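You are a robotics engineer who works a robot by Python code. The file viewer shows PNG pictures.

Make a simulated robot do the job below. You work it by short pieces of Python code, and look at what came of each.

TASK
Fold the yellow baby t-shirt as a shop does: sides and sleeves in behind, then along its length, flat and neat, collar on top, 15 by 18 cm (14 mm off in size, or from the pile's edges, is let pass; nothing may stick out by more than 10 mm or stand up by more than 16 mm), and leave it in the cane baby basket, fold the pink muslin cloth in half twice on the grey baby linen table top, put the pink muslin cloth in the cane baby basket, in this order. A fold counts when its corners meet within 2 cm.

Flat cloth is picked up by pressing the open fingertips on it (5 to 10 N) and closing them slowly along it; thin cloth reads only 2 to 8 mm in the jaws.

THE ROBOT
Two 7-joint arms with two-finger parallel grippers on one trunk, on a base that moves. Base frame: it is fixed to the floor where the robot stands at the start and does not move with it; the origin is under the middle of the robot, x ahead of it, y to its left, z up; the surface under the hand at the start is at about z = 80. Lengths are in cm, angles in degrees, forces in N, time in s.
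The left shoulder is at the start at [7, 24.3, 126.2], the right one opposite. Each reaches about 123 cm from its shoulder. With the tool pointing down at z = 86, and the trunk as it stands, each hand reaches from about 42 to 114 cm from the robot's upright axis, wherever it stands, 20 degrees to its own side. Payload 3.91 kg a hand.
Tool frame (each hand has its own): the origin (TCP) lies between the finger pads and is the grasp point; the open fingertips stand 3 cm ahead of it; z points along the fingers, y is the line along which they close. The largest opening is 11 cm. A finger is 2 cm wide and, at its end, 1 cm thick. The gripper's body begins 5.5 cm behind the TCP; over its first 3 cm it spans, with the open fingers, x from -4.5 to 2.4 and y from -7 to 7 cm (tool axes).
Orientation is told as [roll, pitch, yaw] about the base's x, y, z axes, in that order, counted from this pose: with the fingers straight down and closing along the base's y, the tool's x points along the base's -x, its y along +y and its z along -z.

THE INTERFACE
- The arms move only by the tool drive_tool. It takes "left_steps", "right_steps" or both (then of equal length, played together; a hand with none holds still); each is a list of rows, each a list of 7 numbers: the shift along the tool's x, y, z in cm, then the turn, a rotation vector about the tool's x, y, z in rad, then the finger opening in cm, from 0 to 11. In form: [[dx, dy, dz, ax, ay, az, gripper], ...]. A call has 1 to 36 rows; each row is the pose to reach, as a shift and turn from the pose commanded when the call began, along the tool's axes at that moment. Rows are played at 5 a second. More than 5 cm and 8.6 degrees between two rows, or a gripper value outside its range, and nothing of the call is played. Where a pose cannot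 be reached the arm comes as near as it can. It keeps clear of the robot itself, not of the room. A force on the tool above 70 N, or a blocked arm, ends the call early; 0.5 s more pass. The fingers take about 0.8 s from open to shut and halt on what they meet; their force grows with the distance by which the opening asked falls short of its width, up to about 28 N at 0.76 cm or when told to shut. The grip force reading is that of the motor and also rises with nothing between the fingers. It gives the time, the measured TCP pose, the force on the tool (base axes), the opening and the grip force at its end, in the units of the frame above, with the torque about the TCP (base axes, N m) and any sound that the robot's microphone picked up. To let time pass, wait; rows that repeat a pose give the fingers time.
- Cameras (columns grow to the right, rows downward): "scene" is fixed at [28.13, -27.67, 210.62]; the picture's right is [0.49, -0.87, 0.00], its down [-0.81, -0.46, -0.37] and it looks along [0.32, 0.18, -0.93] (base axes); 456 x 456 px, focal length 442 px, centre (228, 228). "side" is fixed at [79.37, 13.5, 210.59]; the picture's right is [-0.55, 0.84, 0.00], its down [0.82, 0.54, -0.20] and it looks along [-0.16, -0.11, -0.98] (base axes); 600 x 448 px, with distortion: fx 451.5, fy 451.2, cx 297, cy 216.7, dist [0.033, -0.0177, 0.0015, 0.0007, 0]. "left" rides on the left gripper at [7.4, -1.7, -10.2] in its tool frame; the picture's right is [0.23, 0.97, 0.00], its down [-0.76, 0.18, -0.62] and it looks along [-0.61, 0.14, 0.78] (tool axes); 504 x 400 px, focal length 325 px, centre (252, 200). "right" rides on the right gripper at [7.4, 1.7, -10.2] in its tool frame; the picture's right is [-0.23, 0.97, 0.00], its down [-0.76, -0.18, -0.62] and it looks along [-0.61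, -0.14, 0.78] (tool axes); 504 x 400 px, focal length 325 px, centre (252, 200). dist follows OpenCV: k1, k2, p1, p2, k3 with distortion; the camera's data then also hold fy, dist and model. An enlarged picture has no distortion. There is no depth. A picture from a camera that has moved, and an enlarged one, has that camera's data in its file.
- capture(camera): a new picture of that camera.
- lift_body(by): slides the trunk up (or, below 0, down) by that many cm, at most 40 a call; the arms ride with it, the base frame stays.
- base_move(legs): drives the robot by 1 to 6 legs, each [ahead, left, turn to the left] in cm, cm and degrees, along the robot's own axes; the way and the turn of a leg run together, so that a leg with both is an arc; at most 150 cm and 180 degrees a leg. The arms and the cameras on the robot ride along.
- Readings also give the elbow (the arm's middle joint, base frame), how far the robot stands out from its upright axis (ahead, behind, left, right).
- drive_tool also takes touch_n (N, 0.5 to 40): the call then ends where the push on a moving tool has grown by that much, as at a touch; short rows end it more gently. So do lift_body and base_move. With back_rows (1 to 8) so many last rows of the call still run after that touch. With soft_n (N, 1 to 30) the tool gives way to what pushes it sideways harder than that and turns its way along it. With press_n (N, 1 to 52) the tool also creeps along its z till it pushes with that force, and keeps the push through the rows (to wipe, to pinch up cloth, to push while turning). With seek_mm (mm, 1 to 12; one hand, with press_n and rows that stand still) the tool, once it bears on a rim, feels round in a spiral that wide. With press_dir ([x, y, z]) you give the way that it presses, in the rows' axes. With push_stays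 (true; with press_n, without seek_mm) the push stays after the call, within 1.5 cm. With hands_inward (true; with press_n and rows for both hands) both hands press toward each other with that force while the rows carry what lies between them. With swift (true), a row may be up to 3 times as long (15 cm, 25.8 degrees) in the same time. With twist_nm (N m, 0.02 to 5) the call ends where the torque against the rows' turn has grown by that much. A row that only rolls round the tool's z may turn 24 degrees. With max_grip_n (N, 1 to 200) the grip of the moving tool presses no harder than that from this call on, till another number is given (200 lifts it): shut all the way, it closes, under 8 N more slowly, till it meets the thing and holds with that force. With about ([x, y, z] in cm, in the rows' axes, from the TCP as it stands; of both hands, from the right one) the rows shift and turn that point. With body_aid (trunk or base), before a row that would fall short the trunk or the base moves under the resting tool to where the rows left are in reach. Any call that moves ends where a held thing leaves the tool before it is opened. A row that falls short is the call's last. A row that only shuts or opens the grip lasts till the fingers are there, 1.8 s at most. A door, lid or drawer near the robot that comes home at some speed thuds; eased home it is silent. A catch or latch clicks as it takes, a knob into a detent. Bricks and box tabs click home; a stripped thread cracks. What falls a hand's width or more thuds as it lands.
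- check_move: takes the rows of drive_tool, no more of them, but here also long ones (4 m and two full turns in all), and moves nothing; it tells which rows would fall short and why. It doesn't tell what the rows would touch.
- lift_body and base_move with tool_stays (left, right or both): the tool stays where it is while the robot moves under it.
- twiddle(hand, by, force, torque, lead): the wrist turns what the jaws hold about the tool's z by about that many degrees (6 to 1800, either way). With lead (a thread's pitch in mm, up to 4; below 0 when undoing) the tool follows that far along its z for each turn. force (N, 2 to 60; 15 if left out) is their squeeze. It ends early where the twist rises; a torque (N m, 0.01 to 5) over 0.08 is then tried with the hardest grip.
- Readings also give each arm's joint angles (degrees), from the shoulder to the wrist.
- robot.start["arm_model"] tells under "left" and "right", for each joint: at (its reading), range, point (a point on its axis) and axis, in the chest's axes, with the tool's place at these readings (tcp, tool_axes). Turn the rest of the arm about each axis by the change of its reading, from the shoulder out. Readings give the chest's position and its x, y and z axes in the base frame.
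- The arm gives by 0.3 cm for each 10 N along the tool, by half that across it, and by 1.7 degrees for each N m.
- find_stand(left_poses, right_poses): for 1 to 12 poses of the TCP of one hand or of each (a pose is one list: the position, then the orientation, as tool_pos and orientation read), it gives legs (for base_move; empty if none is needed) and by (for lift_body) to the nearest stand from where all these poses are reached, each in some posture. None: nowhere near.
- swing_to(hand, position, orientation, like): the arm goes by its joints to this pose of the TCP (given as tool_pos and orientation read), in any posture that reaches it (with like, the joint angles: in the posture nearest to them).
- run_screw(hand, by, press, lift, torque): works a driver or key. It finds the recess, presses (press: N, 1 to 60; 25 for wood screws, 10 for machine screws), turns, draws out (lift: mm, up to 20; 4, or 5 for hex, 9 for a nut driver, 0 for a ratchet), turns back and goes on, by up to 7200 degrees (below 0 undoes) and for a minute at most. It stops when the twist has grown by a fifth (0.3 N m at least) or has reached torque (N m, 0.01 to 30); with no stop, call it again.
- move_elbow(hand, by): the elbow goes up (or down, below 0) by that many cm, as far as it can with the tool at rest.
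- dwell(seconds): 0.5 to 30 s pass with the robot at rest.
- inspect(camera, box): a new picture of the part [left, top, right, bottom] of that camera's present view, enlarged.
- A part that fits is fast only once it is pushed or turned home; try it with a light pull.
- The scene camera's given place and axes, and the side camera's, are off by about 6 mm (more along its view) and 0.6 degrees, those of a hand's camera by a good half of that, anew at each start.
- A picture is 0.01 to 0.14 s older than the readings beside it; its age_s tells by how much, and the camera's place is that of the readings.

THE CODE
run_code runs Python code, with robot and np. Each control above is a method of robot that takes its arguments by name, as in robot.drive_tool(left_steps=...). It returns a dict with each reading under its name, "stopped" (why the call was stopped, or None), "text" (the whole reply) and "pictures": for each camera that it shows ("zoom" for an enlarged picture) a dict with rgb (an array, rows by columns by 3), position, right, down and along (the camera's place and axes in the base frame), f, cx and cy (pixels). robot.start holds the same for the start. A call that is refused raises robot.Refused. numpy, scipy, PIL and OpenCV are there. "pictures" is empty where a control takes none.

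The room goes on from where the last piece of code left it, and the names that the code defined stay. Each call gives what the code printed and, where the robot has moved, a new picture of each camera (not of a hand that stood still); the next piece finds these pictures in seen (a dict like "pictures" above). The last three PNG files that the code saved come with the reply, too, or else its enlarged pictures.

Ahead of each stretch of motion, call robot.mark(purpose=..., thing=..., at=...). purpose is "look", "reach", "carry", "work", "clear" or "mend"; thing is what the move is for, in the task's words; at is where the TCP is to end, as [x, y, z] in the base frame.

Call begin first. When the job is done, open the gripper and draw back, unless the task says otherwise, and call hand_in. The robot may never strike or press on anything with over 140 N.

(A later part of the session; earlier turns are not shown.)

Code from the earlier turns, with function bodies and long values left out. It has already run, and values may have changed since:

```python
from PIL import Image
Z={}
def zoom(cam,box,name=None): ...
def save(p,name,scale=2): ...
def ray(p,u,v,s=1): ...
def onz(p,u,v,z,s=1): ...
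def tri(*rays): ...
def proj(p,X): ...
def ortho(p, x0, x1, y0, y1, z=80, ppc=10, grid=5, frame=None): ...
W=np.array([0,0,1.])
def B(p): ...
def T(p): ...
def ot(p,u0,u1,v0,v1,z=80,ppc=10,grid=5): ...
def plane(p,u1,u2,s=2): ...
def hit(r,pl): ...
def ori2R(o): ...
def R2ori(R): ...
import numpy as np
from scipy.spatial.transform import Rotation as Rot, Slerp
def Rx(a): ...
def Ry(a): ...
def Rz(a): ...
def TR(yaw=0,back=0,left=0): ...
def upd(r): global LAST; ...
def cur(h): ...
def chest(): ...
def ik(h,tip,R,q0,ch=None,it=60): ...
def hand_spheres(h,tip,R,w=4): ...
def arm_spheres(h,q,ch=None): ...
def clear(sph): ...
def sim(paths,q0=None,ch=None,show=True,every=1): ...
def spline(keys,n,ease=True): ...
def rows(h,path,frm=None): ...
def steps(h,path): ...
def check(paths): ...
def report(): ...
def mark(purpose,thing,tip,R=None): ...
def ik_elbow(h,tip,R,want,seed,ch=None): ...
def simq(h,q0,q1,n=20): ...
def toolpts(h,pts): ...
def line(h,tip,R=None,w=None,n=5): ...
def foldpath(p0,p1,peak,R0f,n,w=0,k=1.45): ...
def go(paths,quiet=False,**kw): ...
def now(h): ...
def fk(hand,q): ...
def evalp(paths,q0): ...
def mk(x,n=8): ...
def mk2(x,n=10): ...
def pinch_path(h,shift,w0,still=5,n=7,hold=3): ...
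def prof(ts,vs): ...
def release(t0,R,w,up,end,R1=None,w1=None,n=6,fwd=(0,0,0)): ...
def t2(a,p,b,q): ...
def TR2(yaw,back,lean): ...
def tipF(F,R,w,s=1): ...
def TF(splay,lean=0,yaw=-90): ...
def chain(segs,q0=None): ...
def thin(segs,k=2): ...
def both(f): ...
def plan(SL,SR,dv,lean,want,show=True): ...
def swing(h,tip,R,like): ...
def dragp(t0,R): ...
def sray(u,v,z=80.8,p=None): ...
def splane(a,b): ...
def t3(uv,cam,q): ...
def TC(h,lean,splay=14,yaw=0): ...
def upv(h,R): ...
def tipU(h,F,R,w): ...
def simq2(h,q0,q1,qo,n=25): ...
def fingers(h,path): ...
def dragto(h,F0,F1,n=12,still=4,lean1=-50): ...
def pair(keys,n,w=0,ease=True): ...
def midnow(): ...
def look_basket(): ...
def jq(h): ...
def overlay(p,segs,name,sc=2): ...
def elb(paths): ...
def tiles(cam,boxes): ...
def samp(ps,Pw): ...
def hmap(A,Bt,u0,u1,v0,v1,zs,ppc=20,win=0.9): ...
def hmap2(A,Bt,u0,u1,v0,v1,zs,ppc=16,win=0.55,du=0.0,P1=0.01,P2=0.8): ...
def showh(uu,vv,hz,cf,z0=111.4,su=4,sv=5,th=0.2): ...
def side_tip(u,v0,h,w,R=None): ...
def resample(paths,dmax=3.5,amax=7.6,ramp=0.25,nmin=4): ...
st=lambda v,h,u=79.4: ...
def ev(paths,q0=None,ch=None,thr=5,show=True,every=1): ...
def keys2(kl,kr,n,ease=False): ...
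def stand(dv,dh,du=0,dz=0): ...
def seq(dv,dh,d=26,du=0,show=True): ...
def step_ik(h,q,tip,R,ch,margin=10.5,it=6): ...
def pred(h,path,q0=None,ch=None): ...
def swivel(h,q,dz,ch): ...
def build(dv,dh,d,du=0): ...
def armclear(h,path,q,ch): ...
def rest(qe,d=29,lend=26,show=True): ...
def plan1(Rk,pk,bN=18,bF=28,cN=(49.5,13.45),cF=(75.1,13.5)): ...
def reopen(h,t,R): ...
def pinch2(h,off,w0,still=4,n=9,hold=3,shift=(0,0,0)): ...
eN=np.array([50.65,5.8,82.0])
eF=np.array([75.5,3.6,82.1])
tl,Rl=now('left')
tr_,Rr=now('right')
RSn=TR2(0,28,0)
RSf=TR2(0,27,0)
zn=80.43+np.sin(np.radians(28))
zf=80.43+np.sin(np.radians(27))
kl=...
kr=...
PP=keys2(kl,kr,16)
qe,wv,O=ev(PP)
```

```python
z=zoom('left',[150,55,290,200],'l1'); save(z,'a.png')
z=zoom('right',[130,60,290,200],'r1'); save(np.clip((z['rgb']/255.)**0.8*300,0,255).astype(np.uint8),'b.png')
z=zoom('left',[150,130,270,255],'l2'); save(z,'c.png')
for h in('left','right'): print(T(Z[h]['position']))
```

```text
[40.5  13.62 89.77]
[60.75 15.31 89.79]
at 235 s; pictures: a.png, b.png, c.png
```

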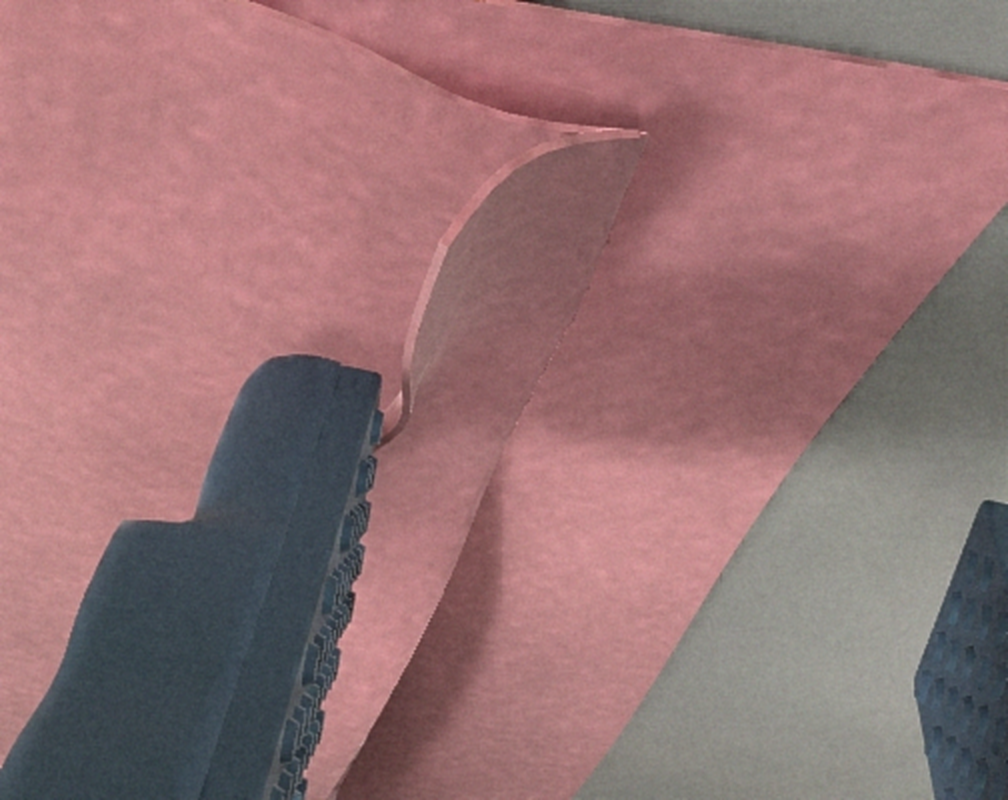

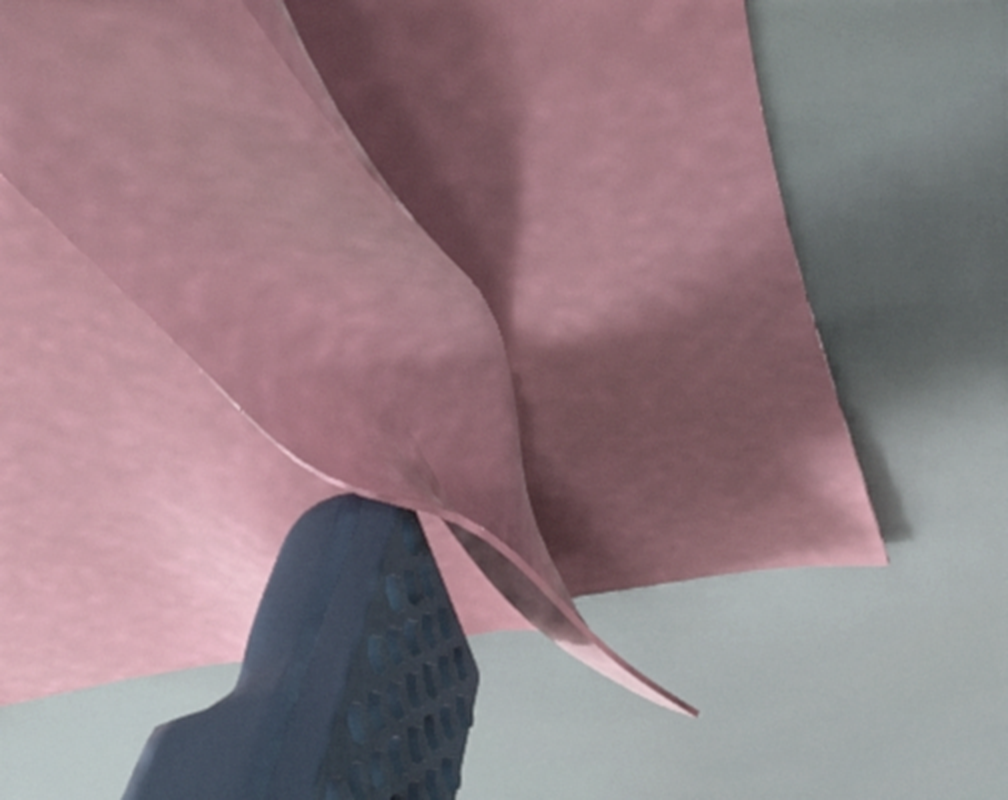

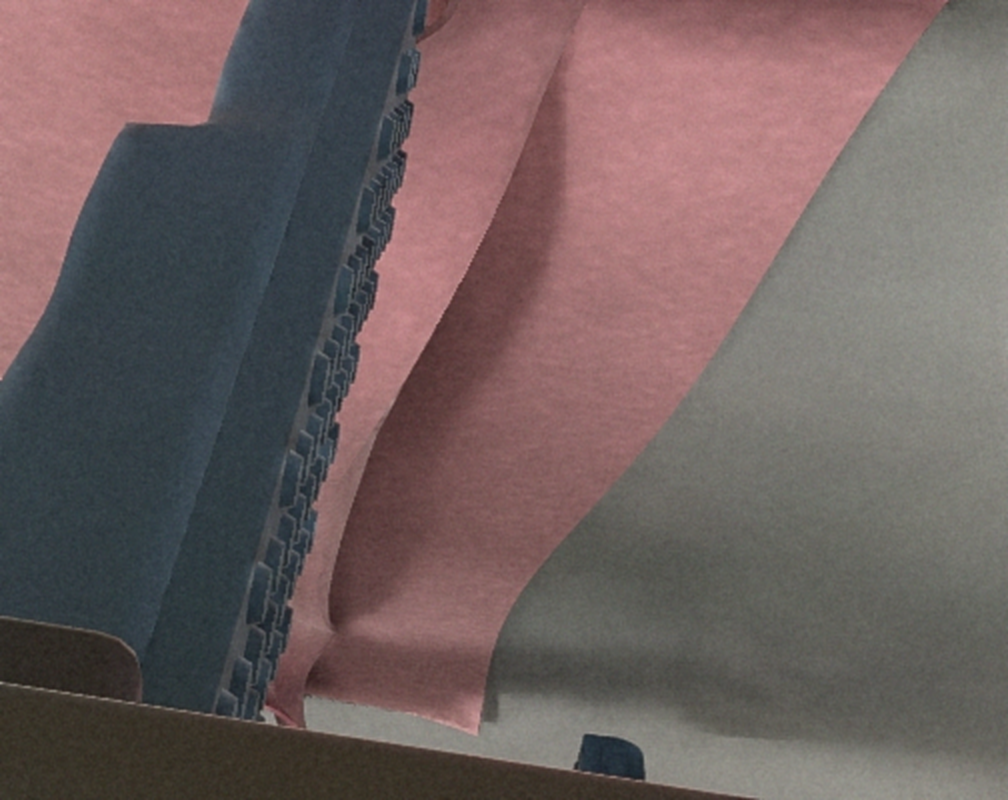

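```python
tl,Rl=now('left'); tr_,Rr=now('right')
RCn=TR2(0,14,0); RCf=TR2(0,22,0); zn=80.62+np.sin(np.radians(14)); zf=80.62+np.sin(np.radians(22))
# rear pad stays at 12.75 / 11.0 while the jaws narrow to 4
kl=[(0,tl,Rl,5),(0.6,(51.6,14.95,81.35),TR2(0,18,0),4.4),(1,(51.2,14.75,zn),RCn,4)]
kr=[(0,tr_,Rr,5),(0.6,(74.6,13.25,81.35),TR2(0,24,0),4.4),(1,(74.9,13.0,zf),RCf,4)]
PP=keys2(kl,kr,5,True); qe,wv,O=ev(PP)
if min(v[0] for v in wv.values())>1.5:
    mark('mend','rolled edge of the pink muslin cloth',PP['left'][-1][0],RCn)
    r=go(PP); print([k for k in r if 'leant' in k])
    z=zoom('left',[160,55,340,200],'l1'); save(z,'a.png')
    z=zoom('right',[150,60,330,200],'r1'); save(np.clip((z['rgb']/255.)**0.8*300,0,255).astype(np.uint8),'b.png')
```

```text
{'r arm shelf': (2.6, 4), 'r arm rimF': (4.4, 4), 'r arm rimR': (4.5, 4), 'r hand shelf': (3.0, 4), 'r hand rimF': (4.7, 4)}
   left elbow v 18.1 18.6 z 103.3 103.7 end [ -4.  19. 104.] q [ 20.  28. -43.  96.  32. -78.   7.] q4max 98.0
   right elbow v -34.8 -34.7 z 110.4 110.8 end [ 55. -35. 111.] q [ 43.  10. -61.  63.  19. -79.  83.] q4max 65.0
t 236.7 stopped None
  left tip [51.11 14.75 80.94] z [ 0.24  0.   -0.97] y [0. 1. 0.] F [-0.91 -0.51  1.9 ] w 3.96 gf 0.0 elbow [ -4.74  18.31 104.1 ] q [19.3, 28.4, -43.4, 97.4, 31.4, -78.0, 7.3]
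  right tip [74.87 13.   80.84] z [ 0.37 -0.   -0.93] y [-0.  1. -0.] F [-0.3   0.45 -0.6 ] w 3.96 gf 0.1 elbow [ 54.72 -35.58 110.6 ] q [42.3, 9.9, -61.2, 64.8, 18.6, -79.7, 83.0]
  chest [  1.82 -34.64 149.16] {}
[]
at 237 s; pictures: scene, right, left, side, a.png, b.png
```

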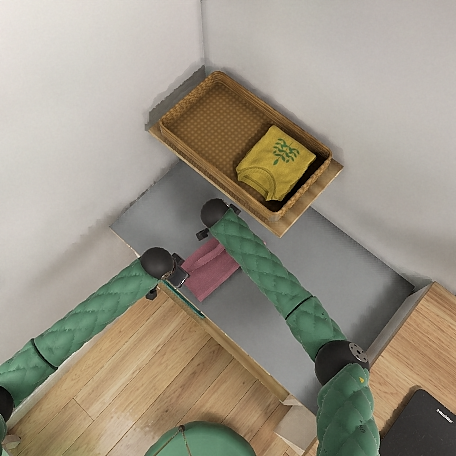

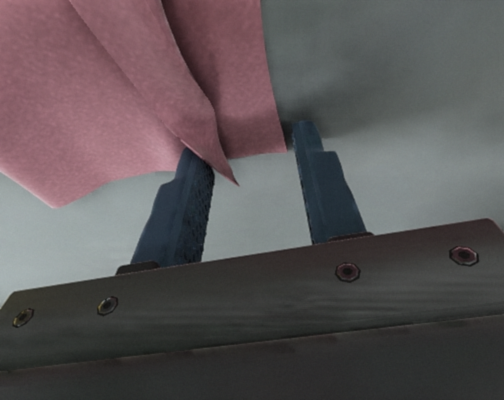

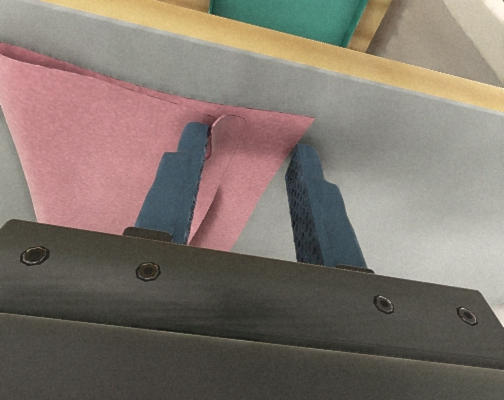

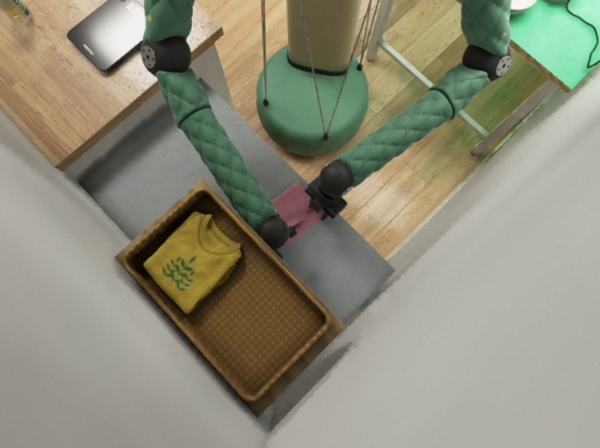

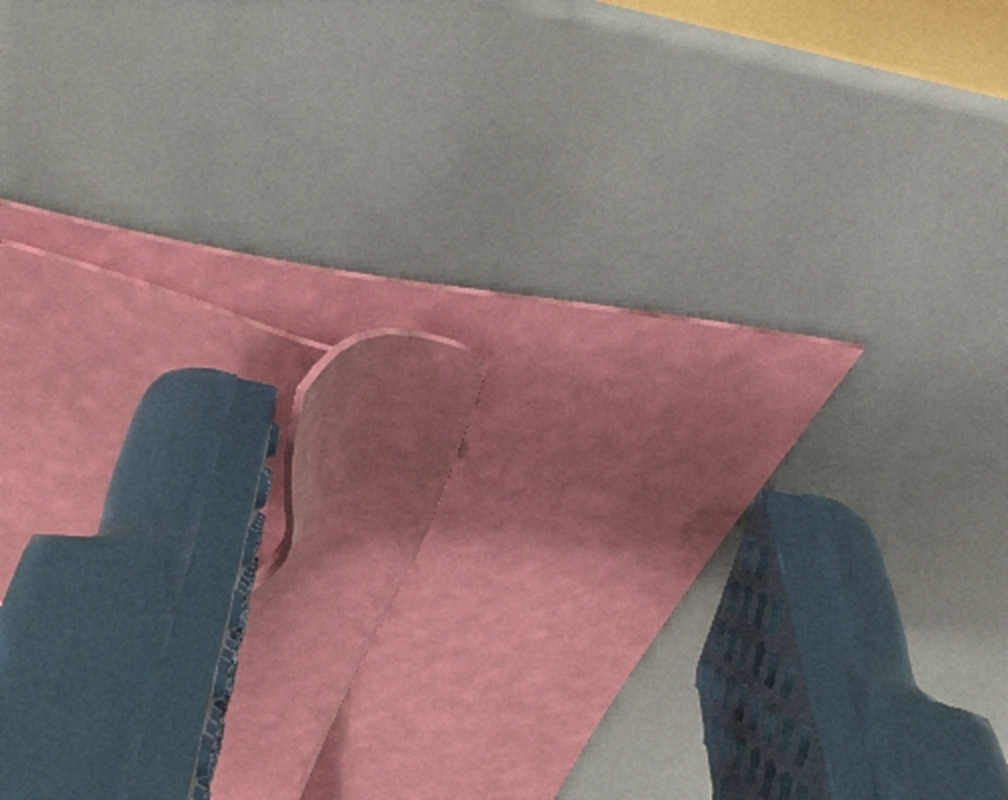

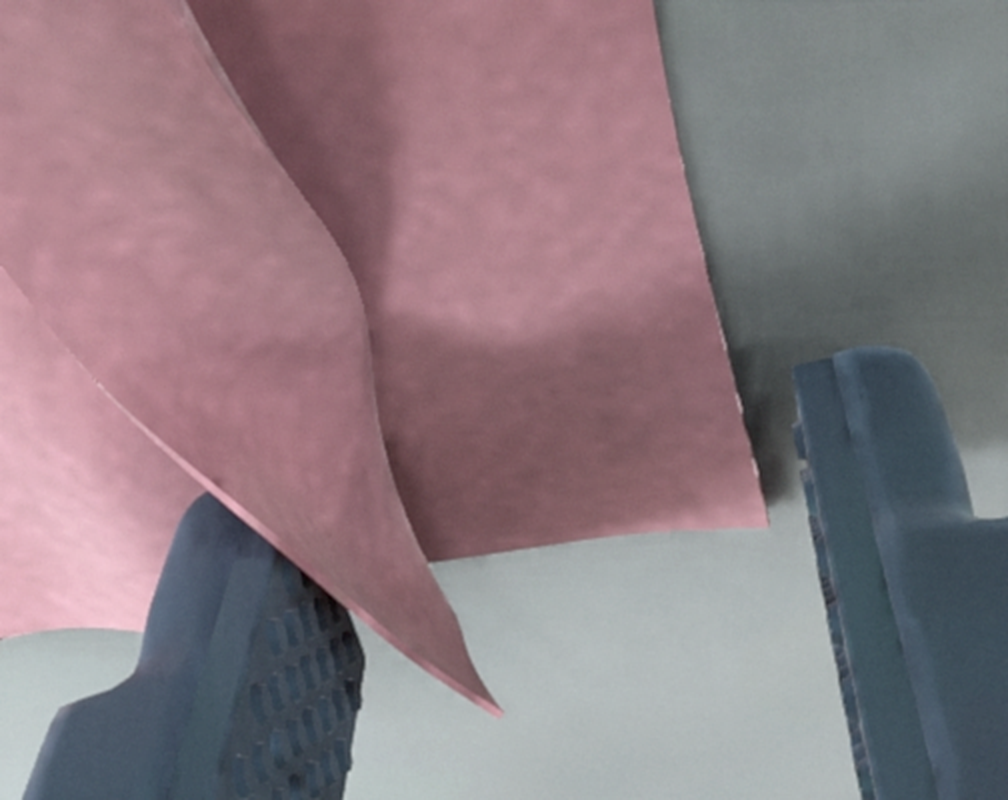

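```python
PP={}
for h,e in(('left',(51.15,13.3,80.68)),('right',(74.9,11.55,81.0))):
    t0,R=now(h); e=np.array(e); p=[]
    for i in range(1,7):
        s=i/6; sl=max(0,(i-0.8)/5.2); t=t0+(e-t0)*sl; t[2]=t0[2]+(e[2]-t0[2])*min(1,2*s); p.append((t,R,4*(1-s)))
    PP[h]=p+[(e,R,0)]*2
mark('mend','rolled edge of the pink muslin cloth',PP['left'][-1][0],RCn)
r=go(PP)
z=zoom('left',[160,55,340,200],'l1'); save(z,'a.png')
z=zoom('right',[150,60,330,200],'r1'); save(np.clip((z['rgb']/255.)**0.8*300,0,255).astype(np.uint8),'b.png')
z=zoom('scene',[150,180,300,340],'pk'); Image.fromarray(ot(z,44,80,-14,22,ppc=25,z=80.1,grid=2)).save('c.png')
```

```text
t 239.1 stopped None
  left tip [51.08 13.26 80.81] z [ 0.24 -0.01 -0.97] y [ 0.    1.   -0.01] F [-0.99 -0.63  3.2 ] w 0.18 gf 19.6 elbow [ -4.71  17.7  103.7 ] q [18.8, 27.8, -43.8, 98.0, 31.0, -78.3, 8.0]
  right tip [74.91 11.53 80.86] z [ 0.38 -0.   -0.93] y [-0.  1. -0.] F [-0.14  0.17 -0.5 ] w 0.18 gf 19.7 elbow [ 54.96 -37.16 110.2 ] q [41.4, 11.4, -60.9, 67.1, 18.4, -80.2, 83.1]
  chest [  1.82 -34.68 149.16] {}
at 239 s; pictures: scene, right, left, side, a.png, b.png, c.png
```

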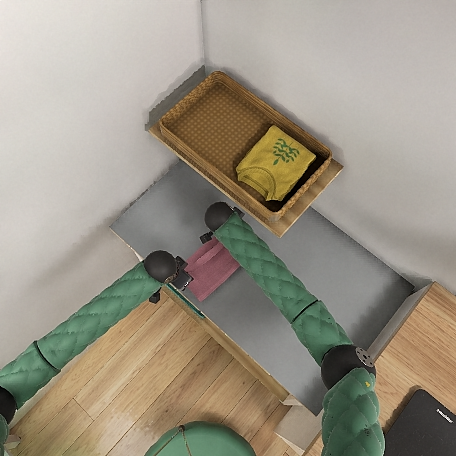

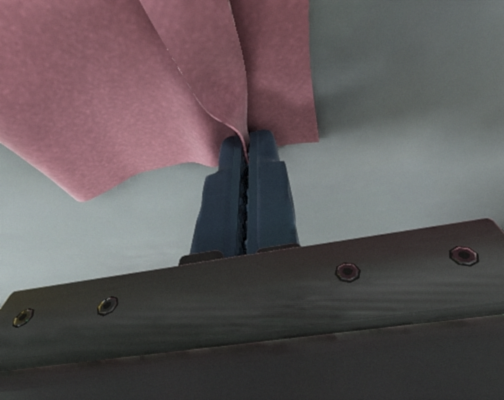

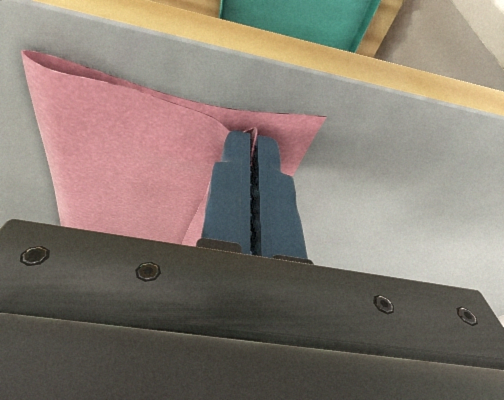

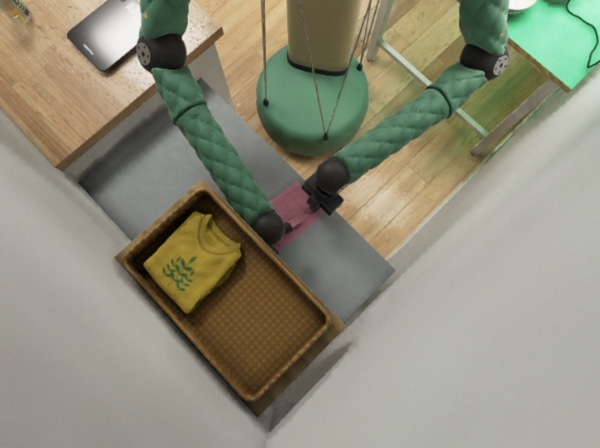

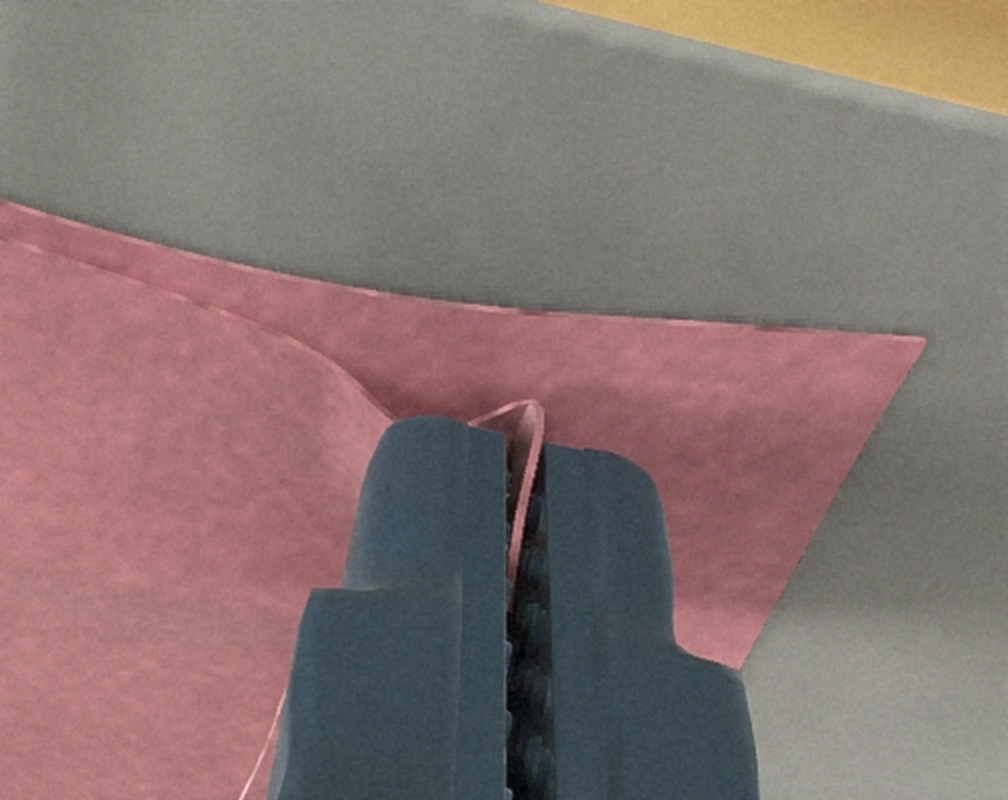

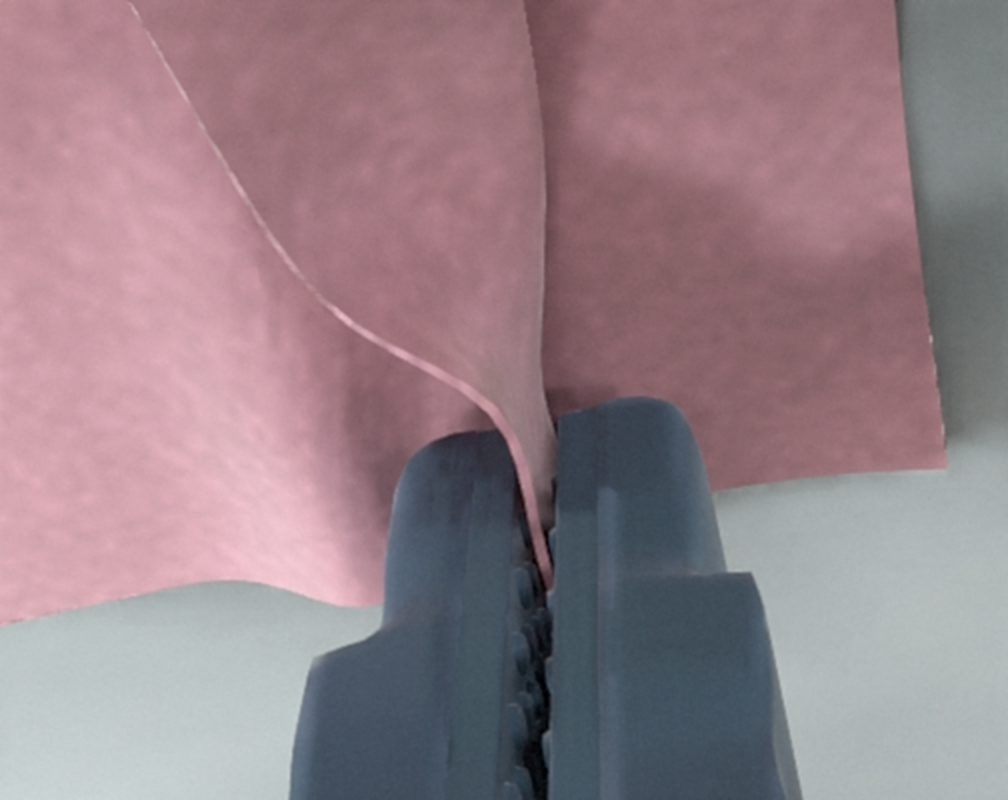

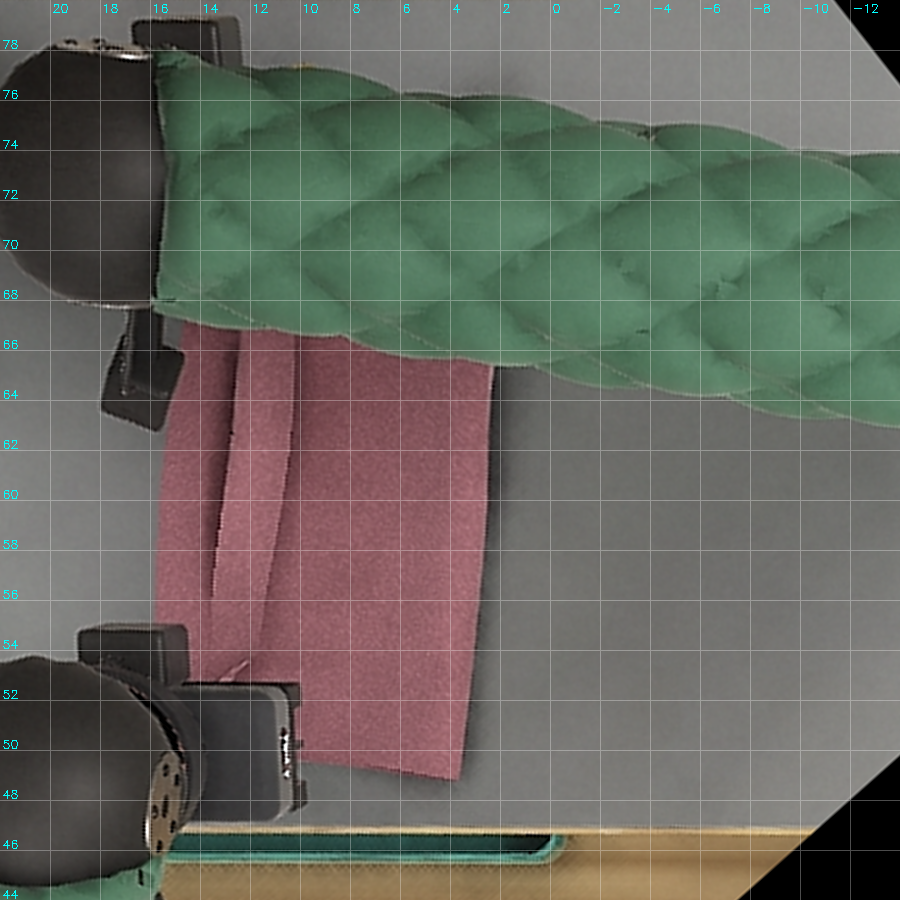

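```python
tl,Rl=now('left'); tr_,Rr=now('right')
kl=[(0,tl,Rl,0),(0.55,(50.8,12.9,83.6),TR2(0,15,8),0),(1,(50.6,13.1,84.8),TR2(0,16,20),0)]
kr=[(0,tr_,Rr,0),(0.55,(75.05,11.2,83.7),TR2(0,30,8),0),(1,(75.15,11.4,84.9),TR2(0,32,20),0)]
PP=keys2(kl,kr,7,True); qe,wv,O=ev(PP)
if min(v[0] for v in wv.values())>1.5:
    mark('mend','rolled edge of the pink muslin cloth',PP['left'][-1][0],PP['left'][-1][1])
    r=go(PP); print([k for k in r if 'leant' in k])
    z=zoom('scene',[150,180,300,340],'pk'); Image.fromarray(ot(z,44,80,-14,22,ppc=25,z=80.1,grid=2)).save('a.png')
    for h in('left','right'): Z[h]=robot.capture(camera=h)['pictures'][h]
    A=ot(Z['left'],45,61,1,19,ppc=32,z=80.1,grid=1); Bq=ot(Z['right'],64,80,-1,17,ppc=32,z=80.1,grid=1)
    Image.fromarray(np.hstack([A,Bq])).save('b.png')
```

```text
{'r arm shelf': (2.8, 0), 'r arm rimF': (4.6, 0), 'r arm rimR': (4.6, 0), 'r hand shelf': (3.0, 0), 'r hand rimF': (4.7, 0)}
   left elbow v 18.1 18.7 z 103.5 103.8 end [ -5.  19. 104.] q [ 18.  28. -36.  97.  53. -78.   2.] q4max 99.0
   right elbow v -36.4 -30.4 z 110.4 113.4 end [ 55. -30. 113.] q [ 47.   6. -69.  60.  12. -95.  79.] q4max 67.0
t 241.1 stopped None
  left tip [50.58 13.09 84.83] z [ 0.28 -0.33 -0.9 ] y [-0.    0.94 -0.34] F [ 0.21 -0.47  1.4 ] w 0.18 gf 20.1 elbow [ -6.17  18.3  104.  ] q [17.5, 28.9, -35.6, 97.9, 52.7, -78.2, 2.5]
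  right tip [75.15 11.35 84.77] z [ 0.53 -0.3  -0.8 ] y [ 0.    0.94 -0.35] F [-1.11  0.37 -0.8 ] w 0.18 gf 19.5 elbow [ 55.42 -31.33 113.3 ] q [47.1, 6.7, -68.8, 61.6, 11.8, -96.4, 79.7]
  chest [  1.8  -34.54 149.13] {}
[]
at 241 s; pictures: scene, right, left, side, a.png, b.png
```

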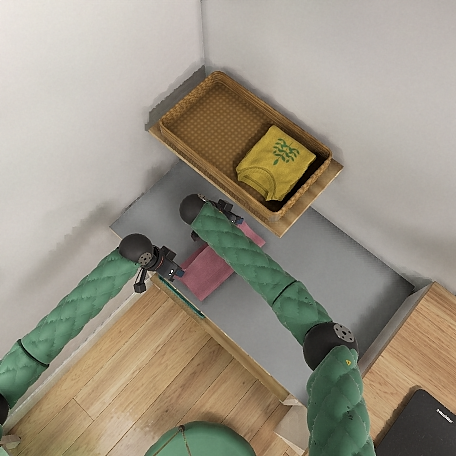

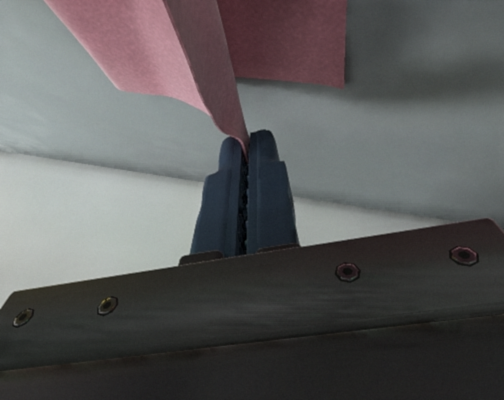

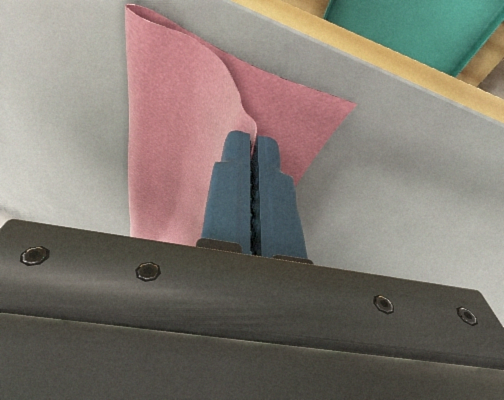

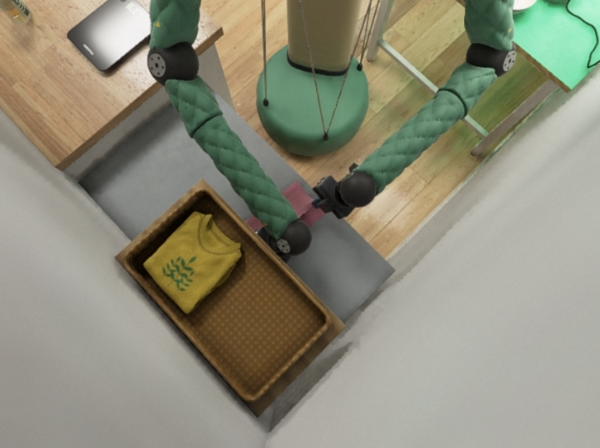

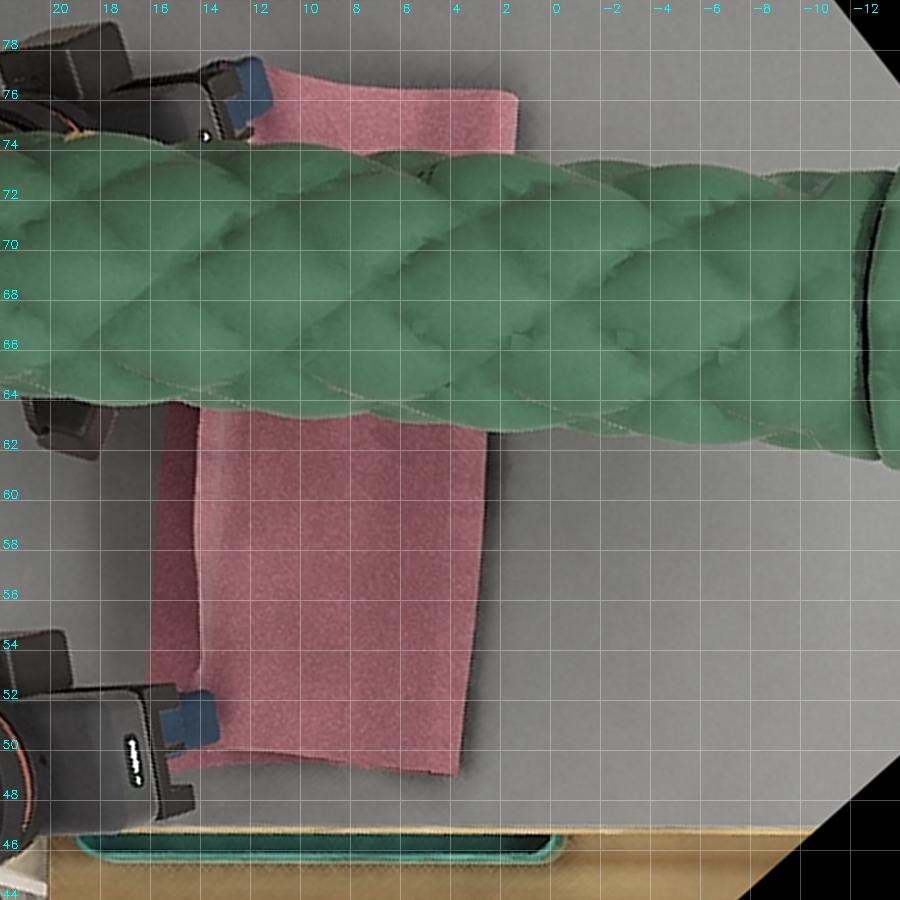

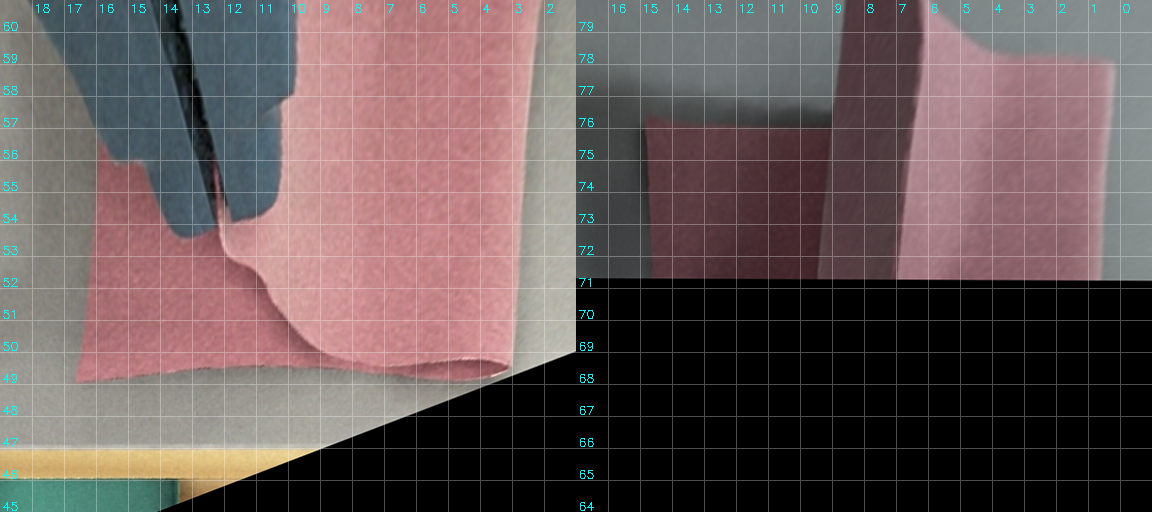

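```python
PP={}
for h,t,bk,zz in(('left',np.array([50.45,14.65,0]),16,0),('right',np.array([75.15,13.55,0]),30,0)):
    R=TR2(0,bk,32); t[2]=80.45+abs(R[2,0])+1.09*abs(R[2,1]); t0,Ra=now(h)
    p=spline([(0,t0,Ra,0),(0.55,t0*0.4+t*0.6+np.array([0,0.25,0]),TR2(0,bk,28),0),(1,t,R,0)],6)
    p+=[(t+W*0.25,R,0.8),(t+W*0.45,R,1.6),(t+W*0.5-R[:,2]*0.3,R,1.8)]
    p+=spline([(0,p[-1][0],R,1.8),(1,t+np.array([0,2.4,3.3]),TR2(0,bk+1,24),2.2)],4)
    PP[h]=p; print(t)
qe,wv,O=ev(PP)
if min(v[0] for v in wv.values())>1.5:
    mark('work','pink muslin cloth',PP['left'][5][0],PP['left'][5][1])
    r=go(PP); print([k for k in r if 'leant' in k])
    z=zoom('scene',[150,180,300,340],'pk'); Image.fromarray(ot(z,44,80,-14,22,ppc=25,z=80.1,grid=2)).save('a.png')
    for h in('left','right'): Z[h]=robot.capture(camera=h)['pictures'][h]
    A=ot(Z['left'],45,61,1,19,ppc=32,z=80.2,grid=1); Bq=ot(Z['right'],64,80,-1,17,ppc=32,z=80.2,grid=1)
    Image.fromarray(np.hstack([A,Bq])).save('b.png')
```

```text
[50.45 14.65 81.26]
[75.15 13.55 81.45]
{'r arm shelf': (3.9, 0), 'r hand shelf': (4.0, 12), 'r hand table': (4.4, 5)}
   left elbow v 17.7 19.7 z 103.0 104.3 end [ -6.  20. 104.] q [ 18.  29. -33.  93.  59. -78.  -3.] q4max 95.0
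   right elbow v -29.0 -21.1 z 113.7 115.9 end [ 53. -23. 116.] q [ 51.  -1. -69.  47.  13. -94.  76.] q4max 57.0
t 244.8 stopped None
  left tip [50.33 16.99 84.59] z [ 0.29 -0.39 -0.87] y [ 0.    0.91 -0.41] F [-0.84 -0.39  1.2 ] w 2.16 gf 0.1 elbow [ -6.41  19.38 104.7 ] q [18.1, 30.0, -32.9, 93.9, 59.3, -77.4, -2.5]
  right tip [75.05 15.93 84.61] z [ 0.51 -0.35 -0.78] y [-0.    0.91 -0.41] F [-0.28  0.35 -0.4 ] w 2.16 gf 0.1 elbow [ 53.19 -24.45 115.9 ] q [50.5, -0.6, -70.1, 49.0, 13.3, -95.0, 77.1]
  chest [  1.78 -34.44 149.14] {}
[]
at 245 s; pictures: scene, right, left, side, a.png, b.png
```

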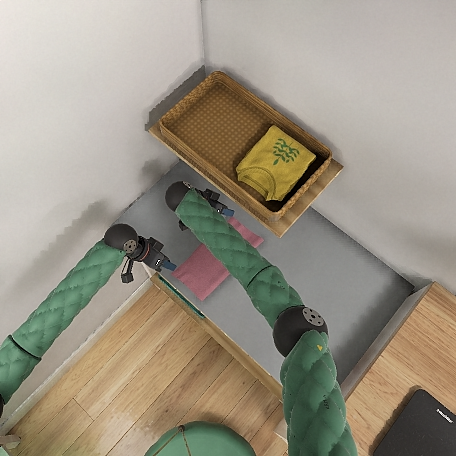

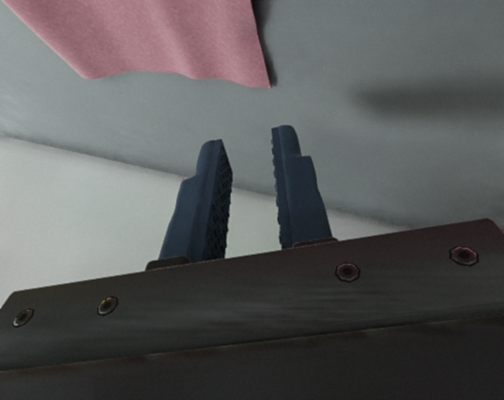

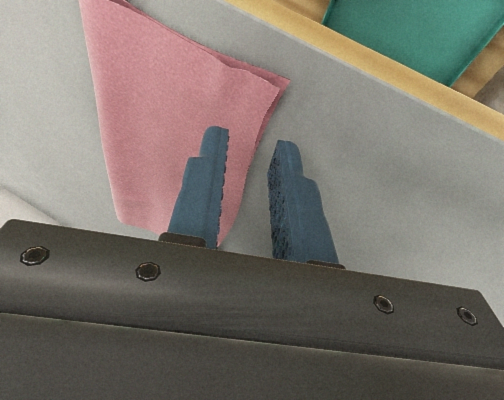

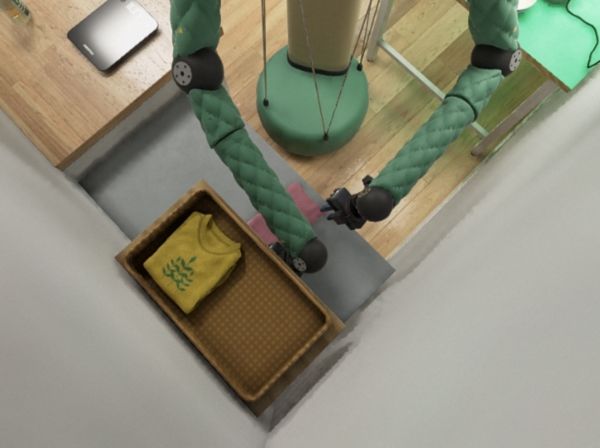

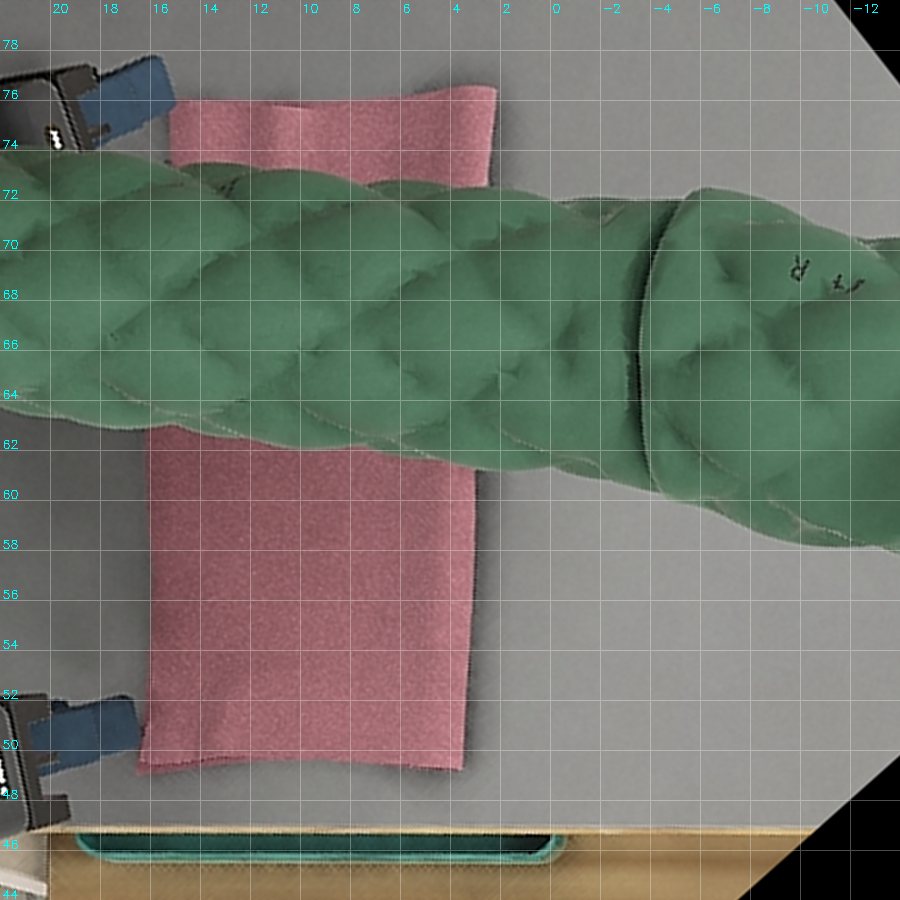

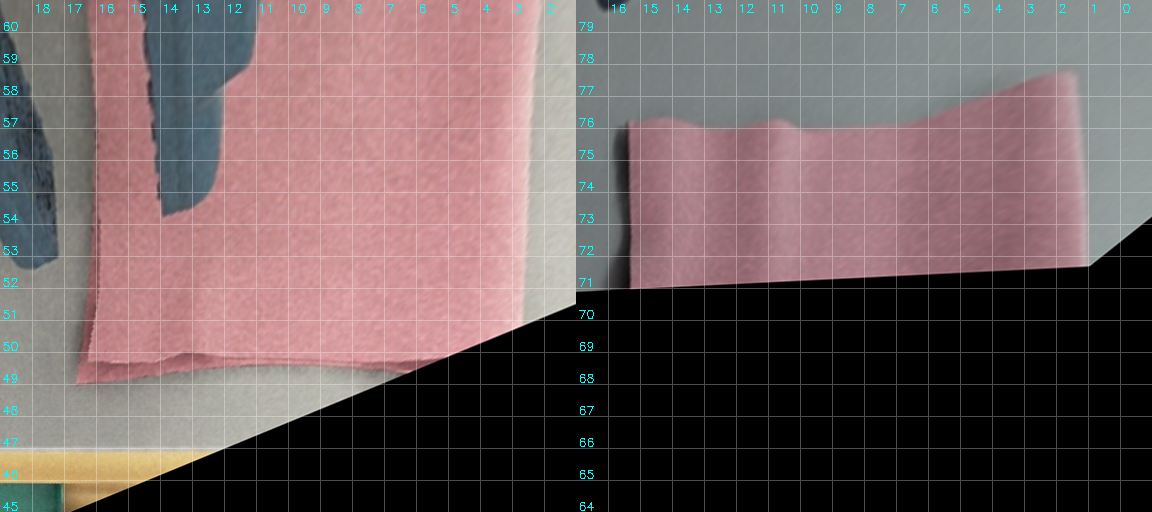

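```python
def tipP(P,R,w):
    y=R[:,1] if R[2,1]>0 else -R[:,1]; return np.array(P,float)-y*w/2
VL,VR=14.75,5.05
RE={h:TC(h,-40) for h in('left','right')}; VV={'left':VL,'right':VR}
tl,Rl=now('left'); tr_,Rr=now('right')
def mid(Ra,Rb,s): return Slerp([0,1],Rot.from_matrix([Ra,Rb]))(s).as_matrix()
eL=tipP((51.75,VL,82.3),RE['left'],11); eR=tipP((51.75,VR,82.3),RE['right'],11)
kl=[(0,tl,Rl,2.2),(0.35,(46.5,18.5,87.5),mid(Rl,RE['left'],0.42),5),(0.72,(45.5,16.2,85),mid(Rl,RE['left'],0.9),10.5),(1,eL,RE['left'],11)]
kr=[(0,tr_,Rr,2.2),(0.35,(63,5,87.5),mid(Rr,RE['right'],0.42),5),(0.72,(48.5,3.5,86),mid(Rr,RE['right'],0.9),10.5),(1,eR,RE['right'],11)]
PA_=resample(keys2(kl,kr,80),dmax=4.0,amax=8.2); print(len(PA_['left']))
qe,wv,O=ev(PA_)
def lowfinger(p):
    t,R,w=p; out=[]
    for sy in(1,-1):
        for k in(w/2,w/2+1):
            for sx in(1,-1): out.append(t+sy*k*R[:,1]+sx*R[:,0])
    out=np.array(out); d=np.where(out[:,2]<80,46.85-out[:,0],np.where(out[:,0]>46.85,out[:,2]-80,np.hypot(46.85-out[:,0],out[:,2]-80))); return round(float(d.min()),1)
for h in PA_: print(h,[lowfinger(p) for p in PA_[h]])
PB_={h:[(tipP((u,VV[h],80.45),RE[h],11),RE[h],11) for u in(51.75,49.5,47.2)]+[(tipP((46.85,VV[h],80.9),RE[h],w),RE[h],w) for w in(7,3,0)] for h in VV}
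qe,wv,O=ev(PB_,qe)
PC2={h:spline([(0,(46.85,VV[h],80.9),RE[h],0),(1,(38.7,VV[h],83),TC(h,-25),0)],4) for h in VV}; qe,wv,O=ev(PC2,qe)
PD_={h:foldpath((38.7,VV[h],83),(60.5,VV[h],81),7.5,lambda s,h=h:TC(h,-25+33*s,splay=14+4*s),10) for h in VV}; qe,wv,O=ev(PD_,qe)
```

```text
17
{'r arm shelf': (4.4, 0), 'r hand shelf': (4.5, 0), 'arms': (3.1, 16)}
   left elbow v 20.2 26.9 z 104.6 111.2 end [-14.  25. 109.] q [ 17.  42. -52.  97.  53. -36. -94.] q4max 106.0
   right elbow v -41.4 -25.0 z 113.0 115.3 end [ 59. -40. 113.] q [  48.   17. -104.   96.    4.  -86.   39.] q4max 103.0
left [3.8, 4.4, 5.1, 5.7, 6.2, 6.7, 7.1, 7.3, 7.1, 6.8, 6.6, 6.3, 6.1, 5.6, 4.7, 3.2, 2.1]
right [3.7, 4.1, 4.6, 5.0, 5.2, 5.3, 5.2, 4.9, 4.6, 4.1, 3.6, 3.0, 3.0, 3.2, 3.2, 3.3, 2.1]
{'arms': (3.1, 0)}
   left elbow v 25.0 26.1 z 108.9 110.4 end [-15.  26. 110.] q [ 17.  44. -51. 100.  53. -37. -92.] q4max 100.0
   right elbow v -39.5 -38.2 z 111.0 113.6 end [ 60. -39. 114.] q [  48.   17. -104.   98.    5.  -88.   39.] q4max 98.0
{'arms': (3.1, 0)}
   left elbow v 26.7 29.0 z 110.9 114.0 end [-18.  29. 114.] q [ 17.  50. -52. 109.  53. -53. -84.] q4max 109.0
   right elbow v -40.1 -39.6 z 112.2 113.4 end [ 58. -40. 112.] q [ 46.  17. -99. 104.  15. -87.  39.] q4max 104.0
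{'l arm shelf': (4.8, 9), 'l hand shelf': (4.5, 9), 'r arm shelf': (3.5, 9), 'r hand shelf': (4.5, 9), 'arms': (3.3, 0)}
   left elbow v 22.8 30.0 z 112.2 114.1 end [ 14.  23. 112.] q [ 43.  20. -60.  67.  65. -88. -86.] q4max 109.0
   right elbow v -49.5 -40.7 z 112.9 118.7 end [ 64. -49. 117.] q [ 49.  29. -84.  87.  62. -56.   3.] q4max 108.0
at 245 s; pictures: none, as the robot has not moved
```

```python
mark('reach','pink muslin cloth',PA_['left'][-1][0],RE['left'])
r=go(PA_); print([k for k in r if 'leant' in k])
z=zoom('scene',[150,180,300,340],'pk'); Image.fromarray(ot(z,44,80,-8,28,ppc=25,z=80.1,grid=2)).save('a.png')
for h in('left','right'): Z[h]=robot.capture(camera=h)['pictures'][h]
A=ot(Z['left'],44,60,1,19,ppc=32,z=80.2,grid=1); Bq=ot(Z['right'],44,60,1,19,ppc=32,z=80.2,grid=1)
Image.fromarray(np.hstack([A,Bq])).save('b.png')
```

```text
t 249.3 stopped None
  left tip [47.44 14.69 78.84] z [ 0.62 -0.25 -0.74] y [0.77 0.   0.64] F [-1.81 -0.6   3.7 ] w 10.94 gf 0.2 elbow [-14.53  24.65 109.7 ] q [16.4, 42.3, -51.3, 98.1, 53.7, -36.2, -94.4]
  right tip [47.55  4.98 78.62] z [ 0.63  0.24 -0.74] y [-0.76 -0.   -0.64] F [ 0.04 -0.2  -0.1 ] w 10.94 gf 0.0 elbow [ 58.73 -40.33 112.8 ] q [47.3, 16.9, -103.9, 96.0, 3.4, -86.7, 38.6]
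  chest [  1.57 -34.65 149.17] {}
[]
at 249 s; pictures: scene, right, left, side, a.png, b.png
```

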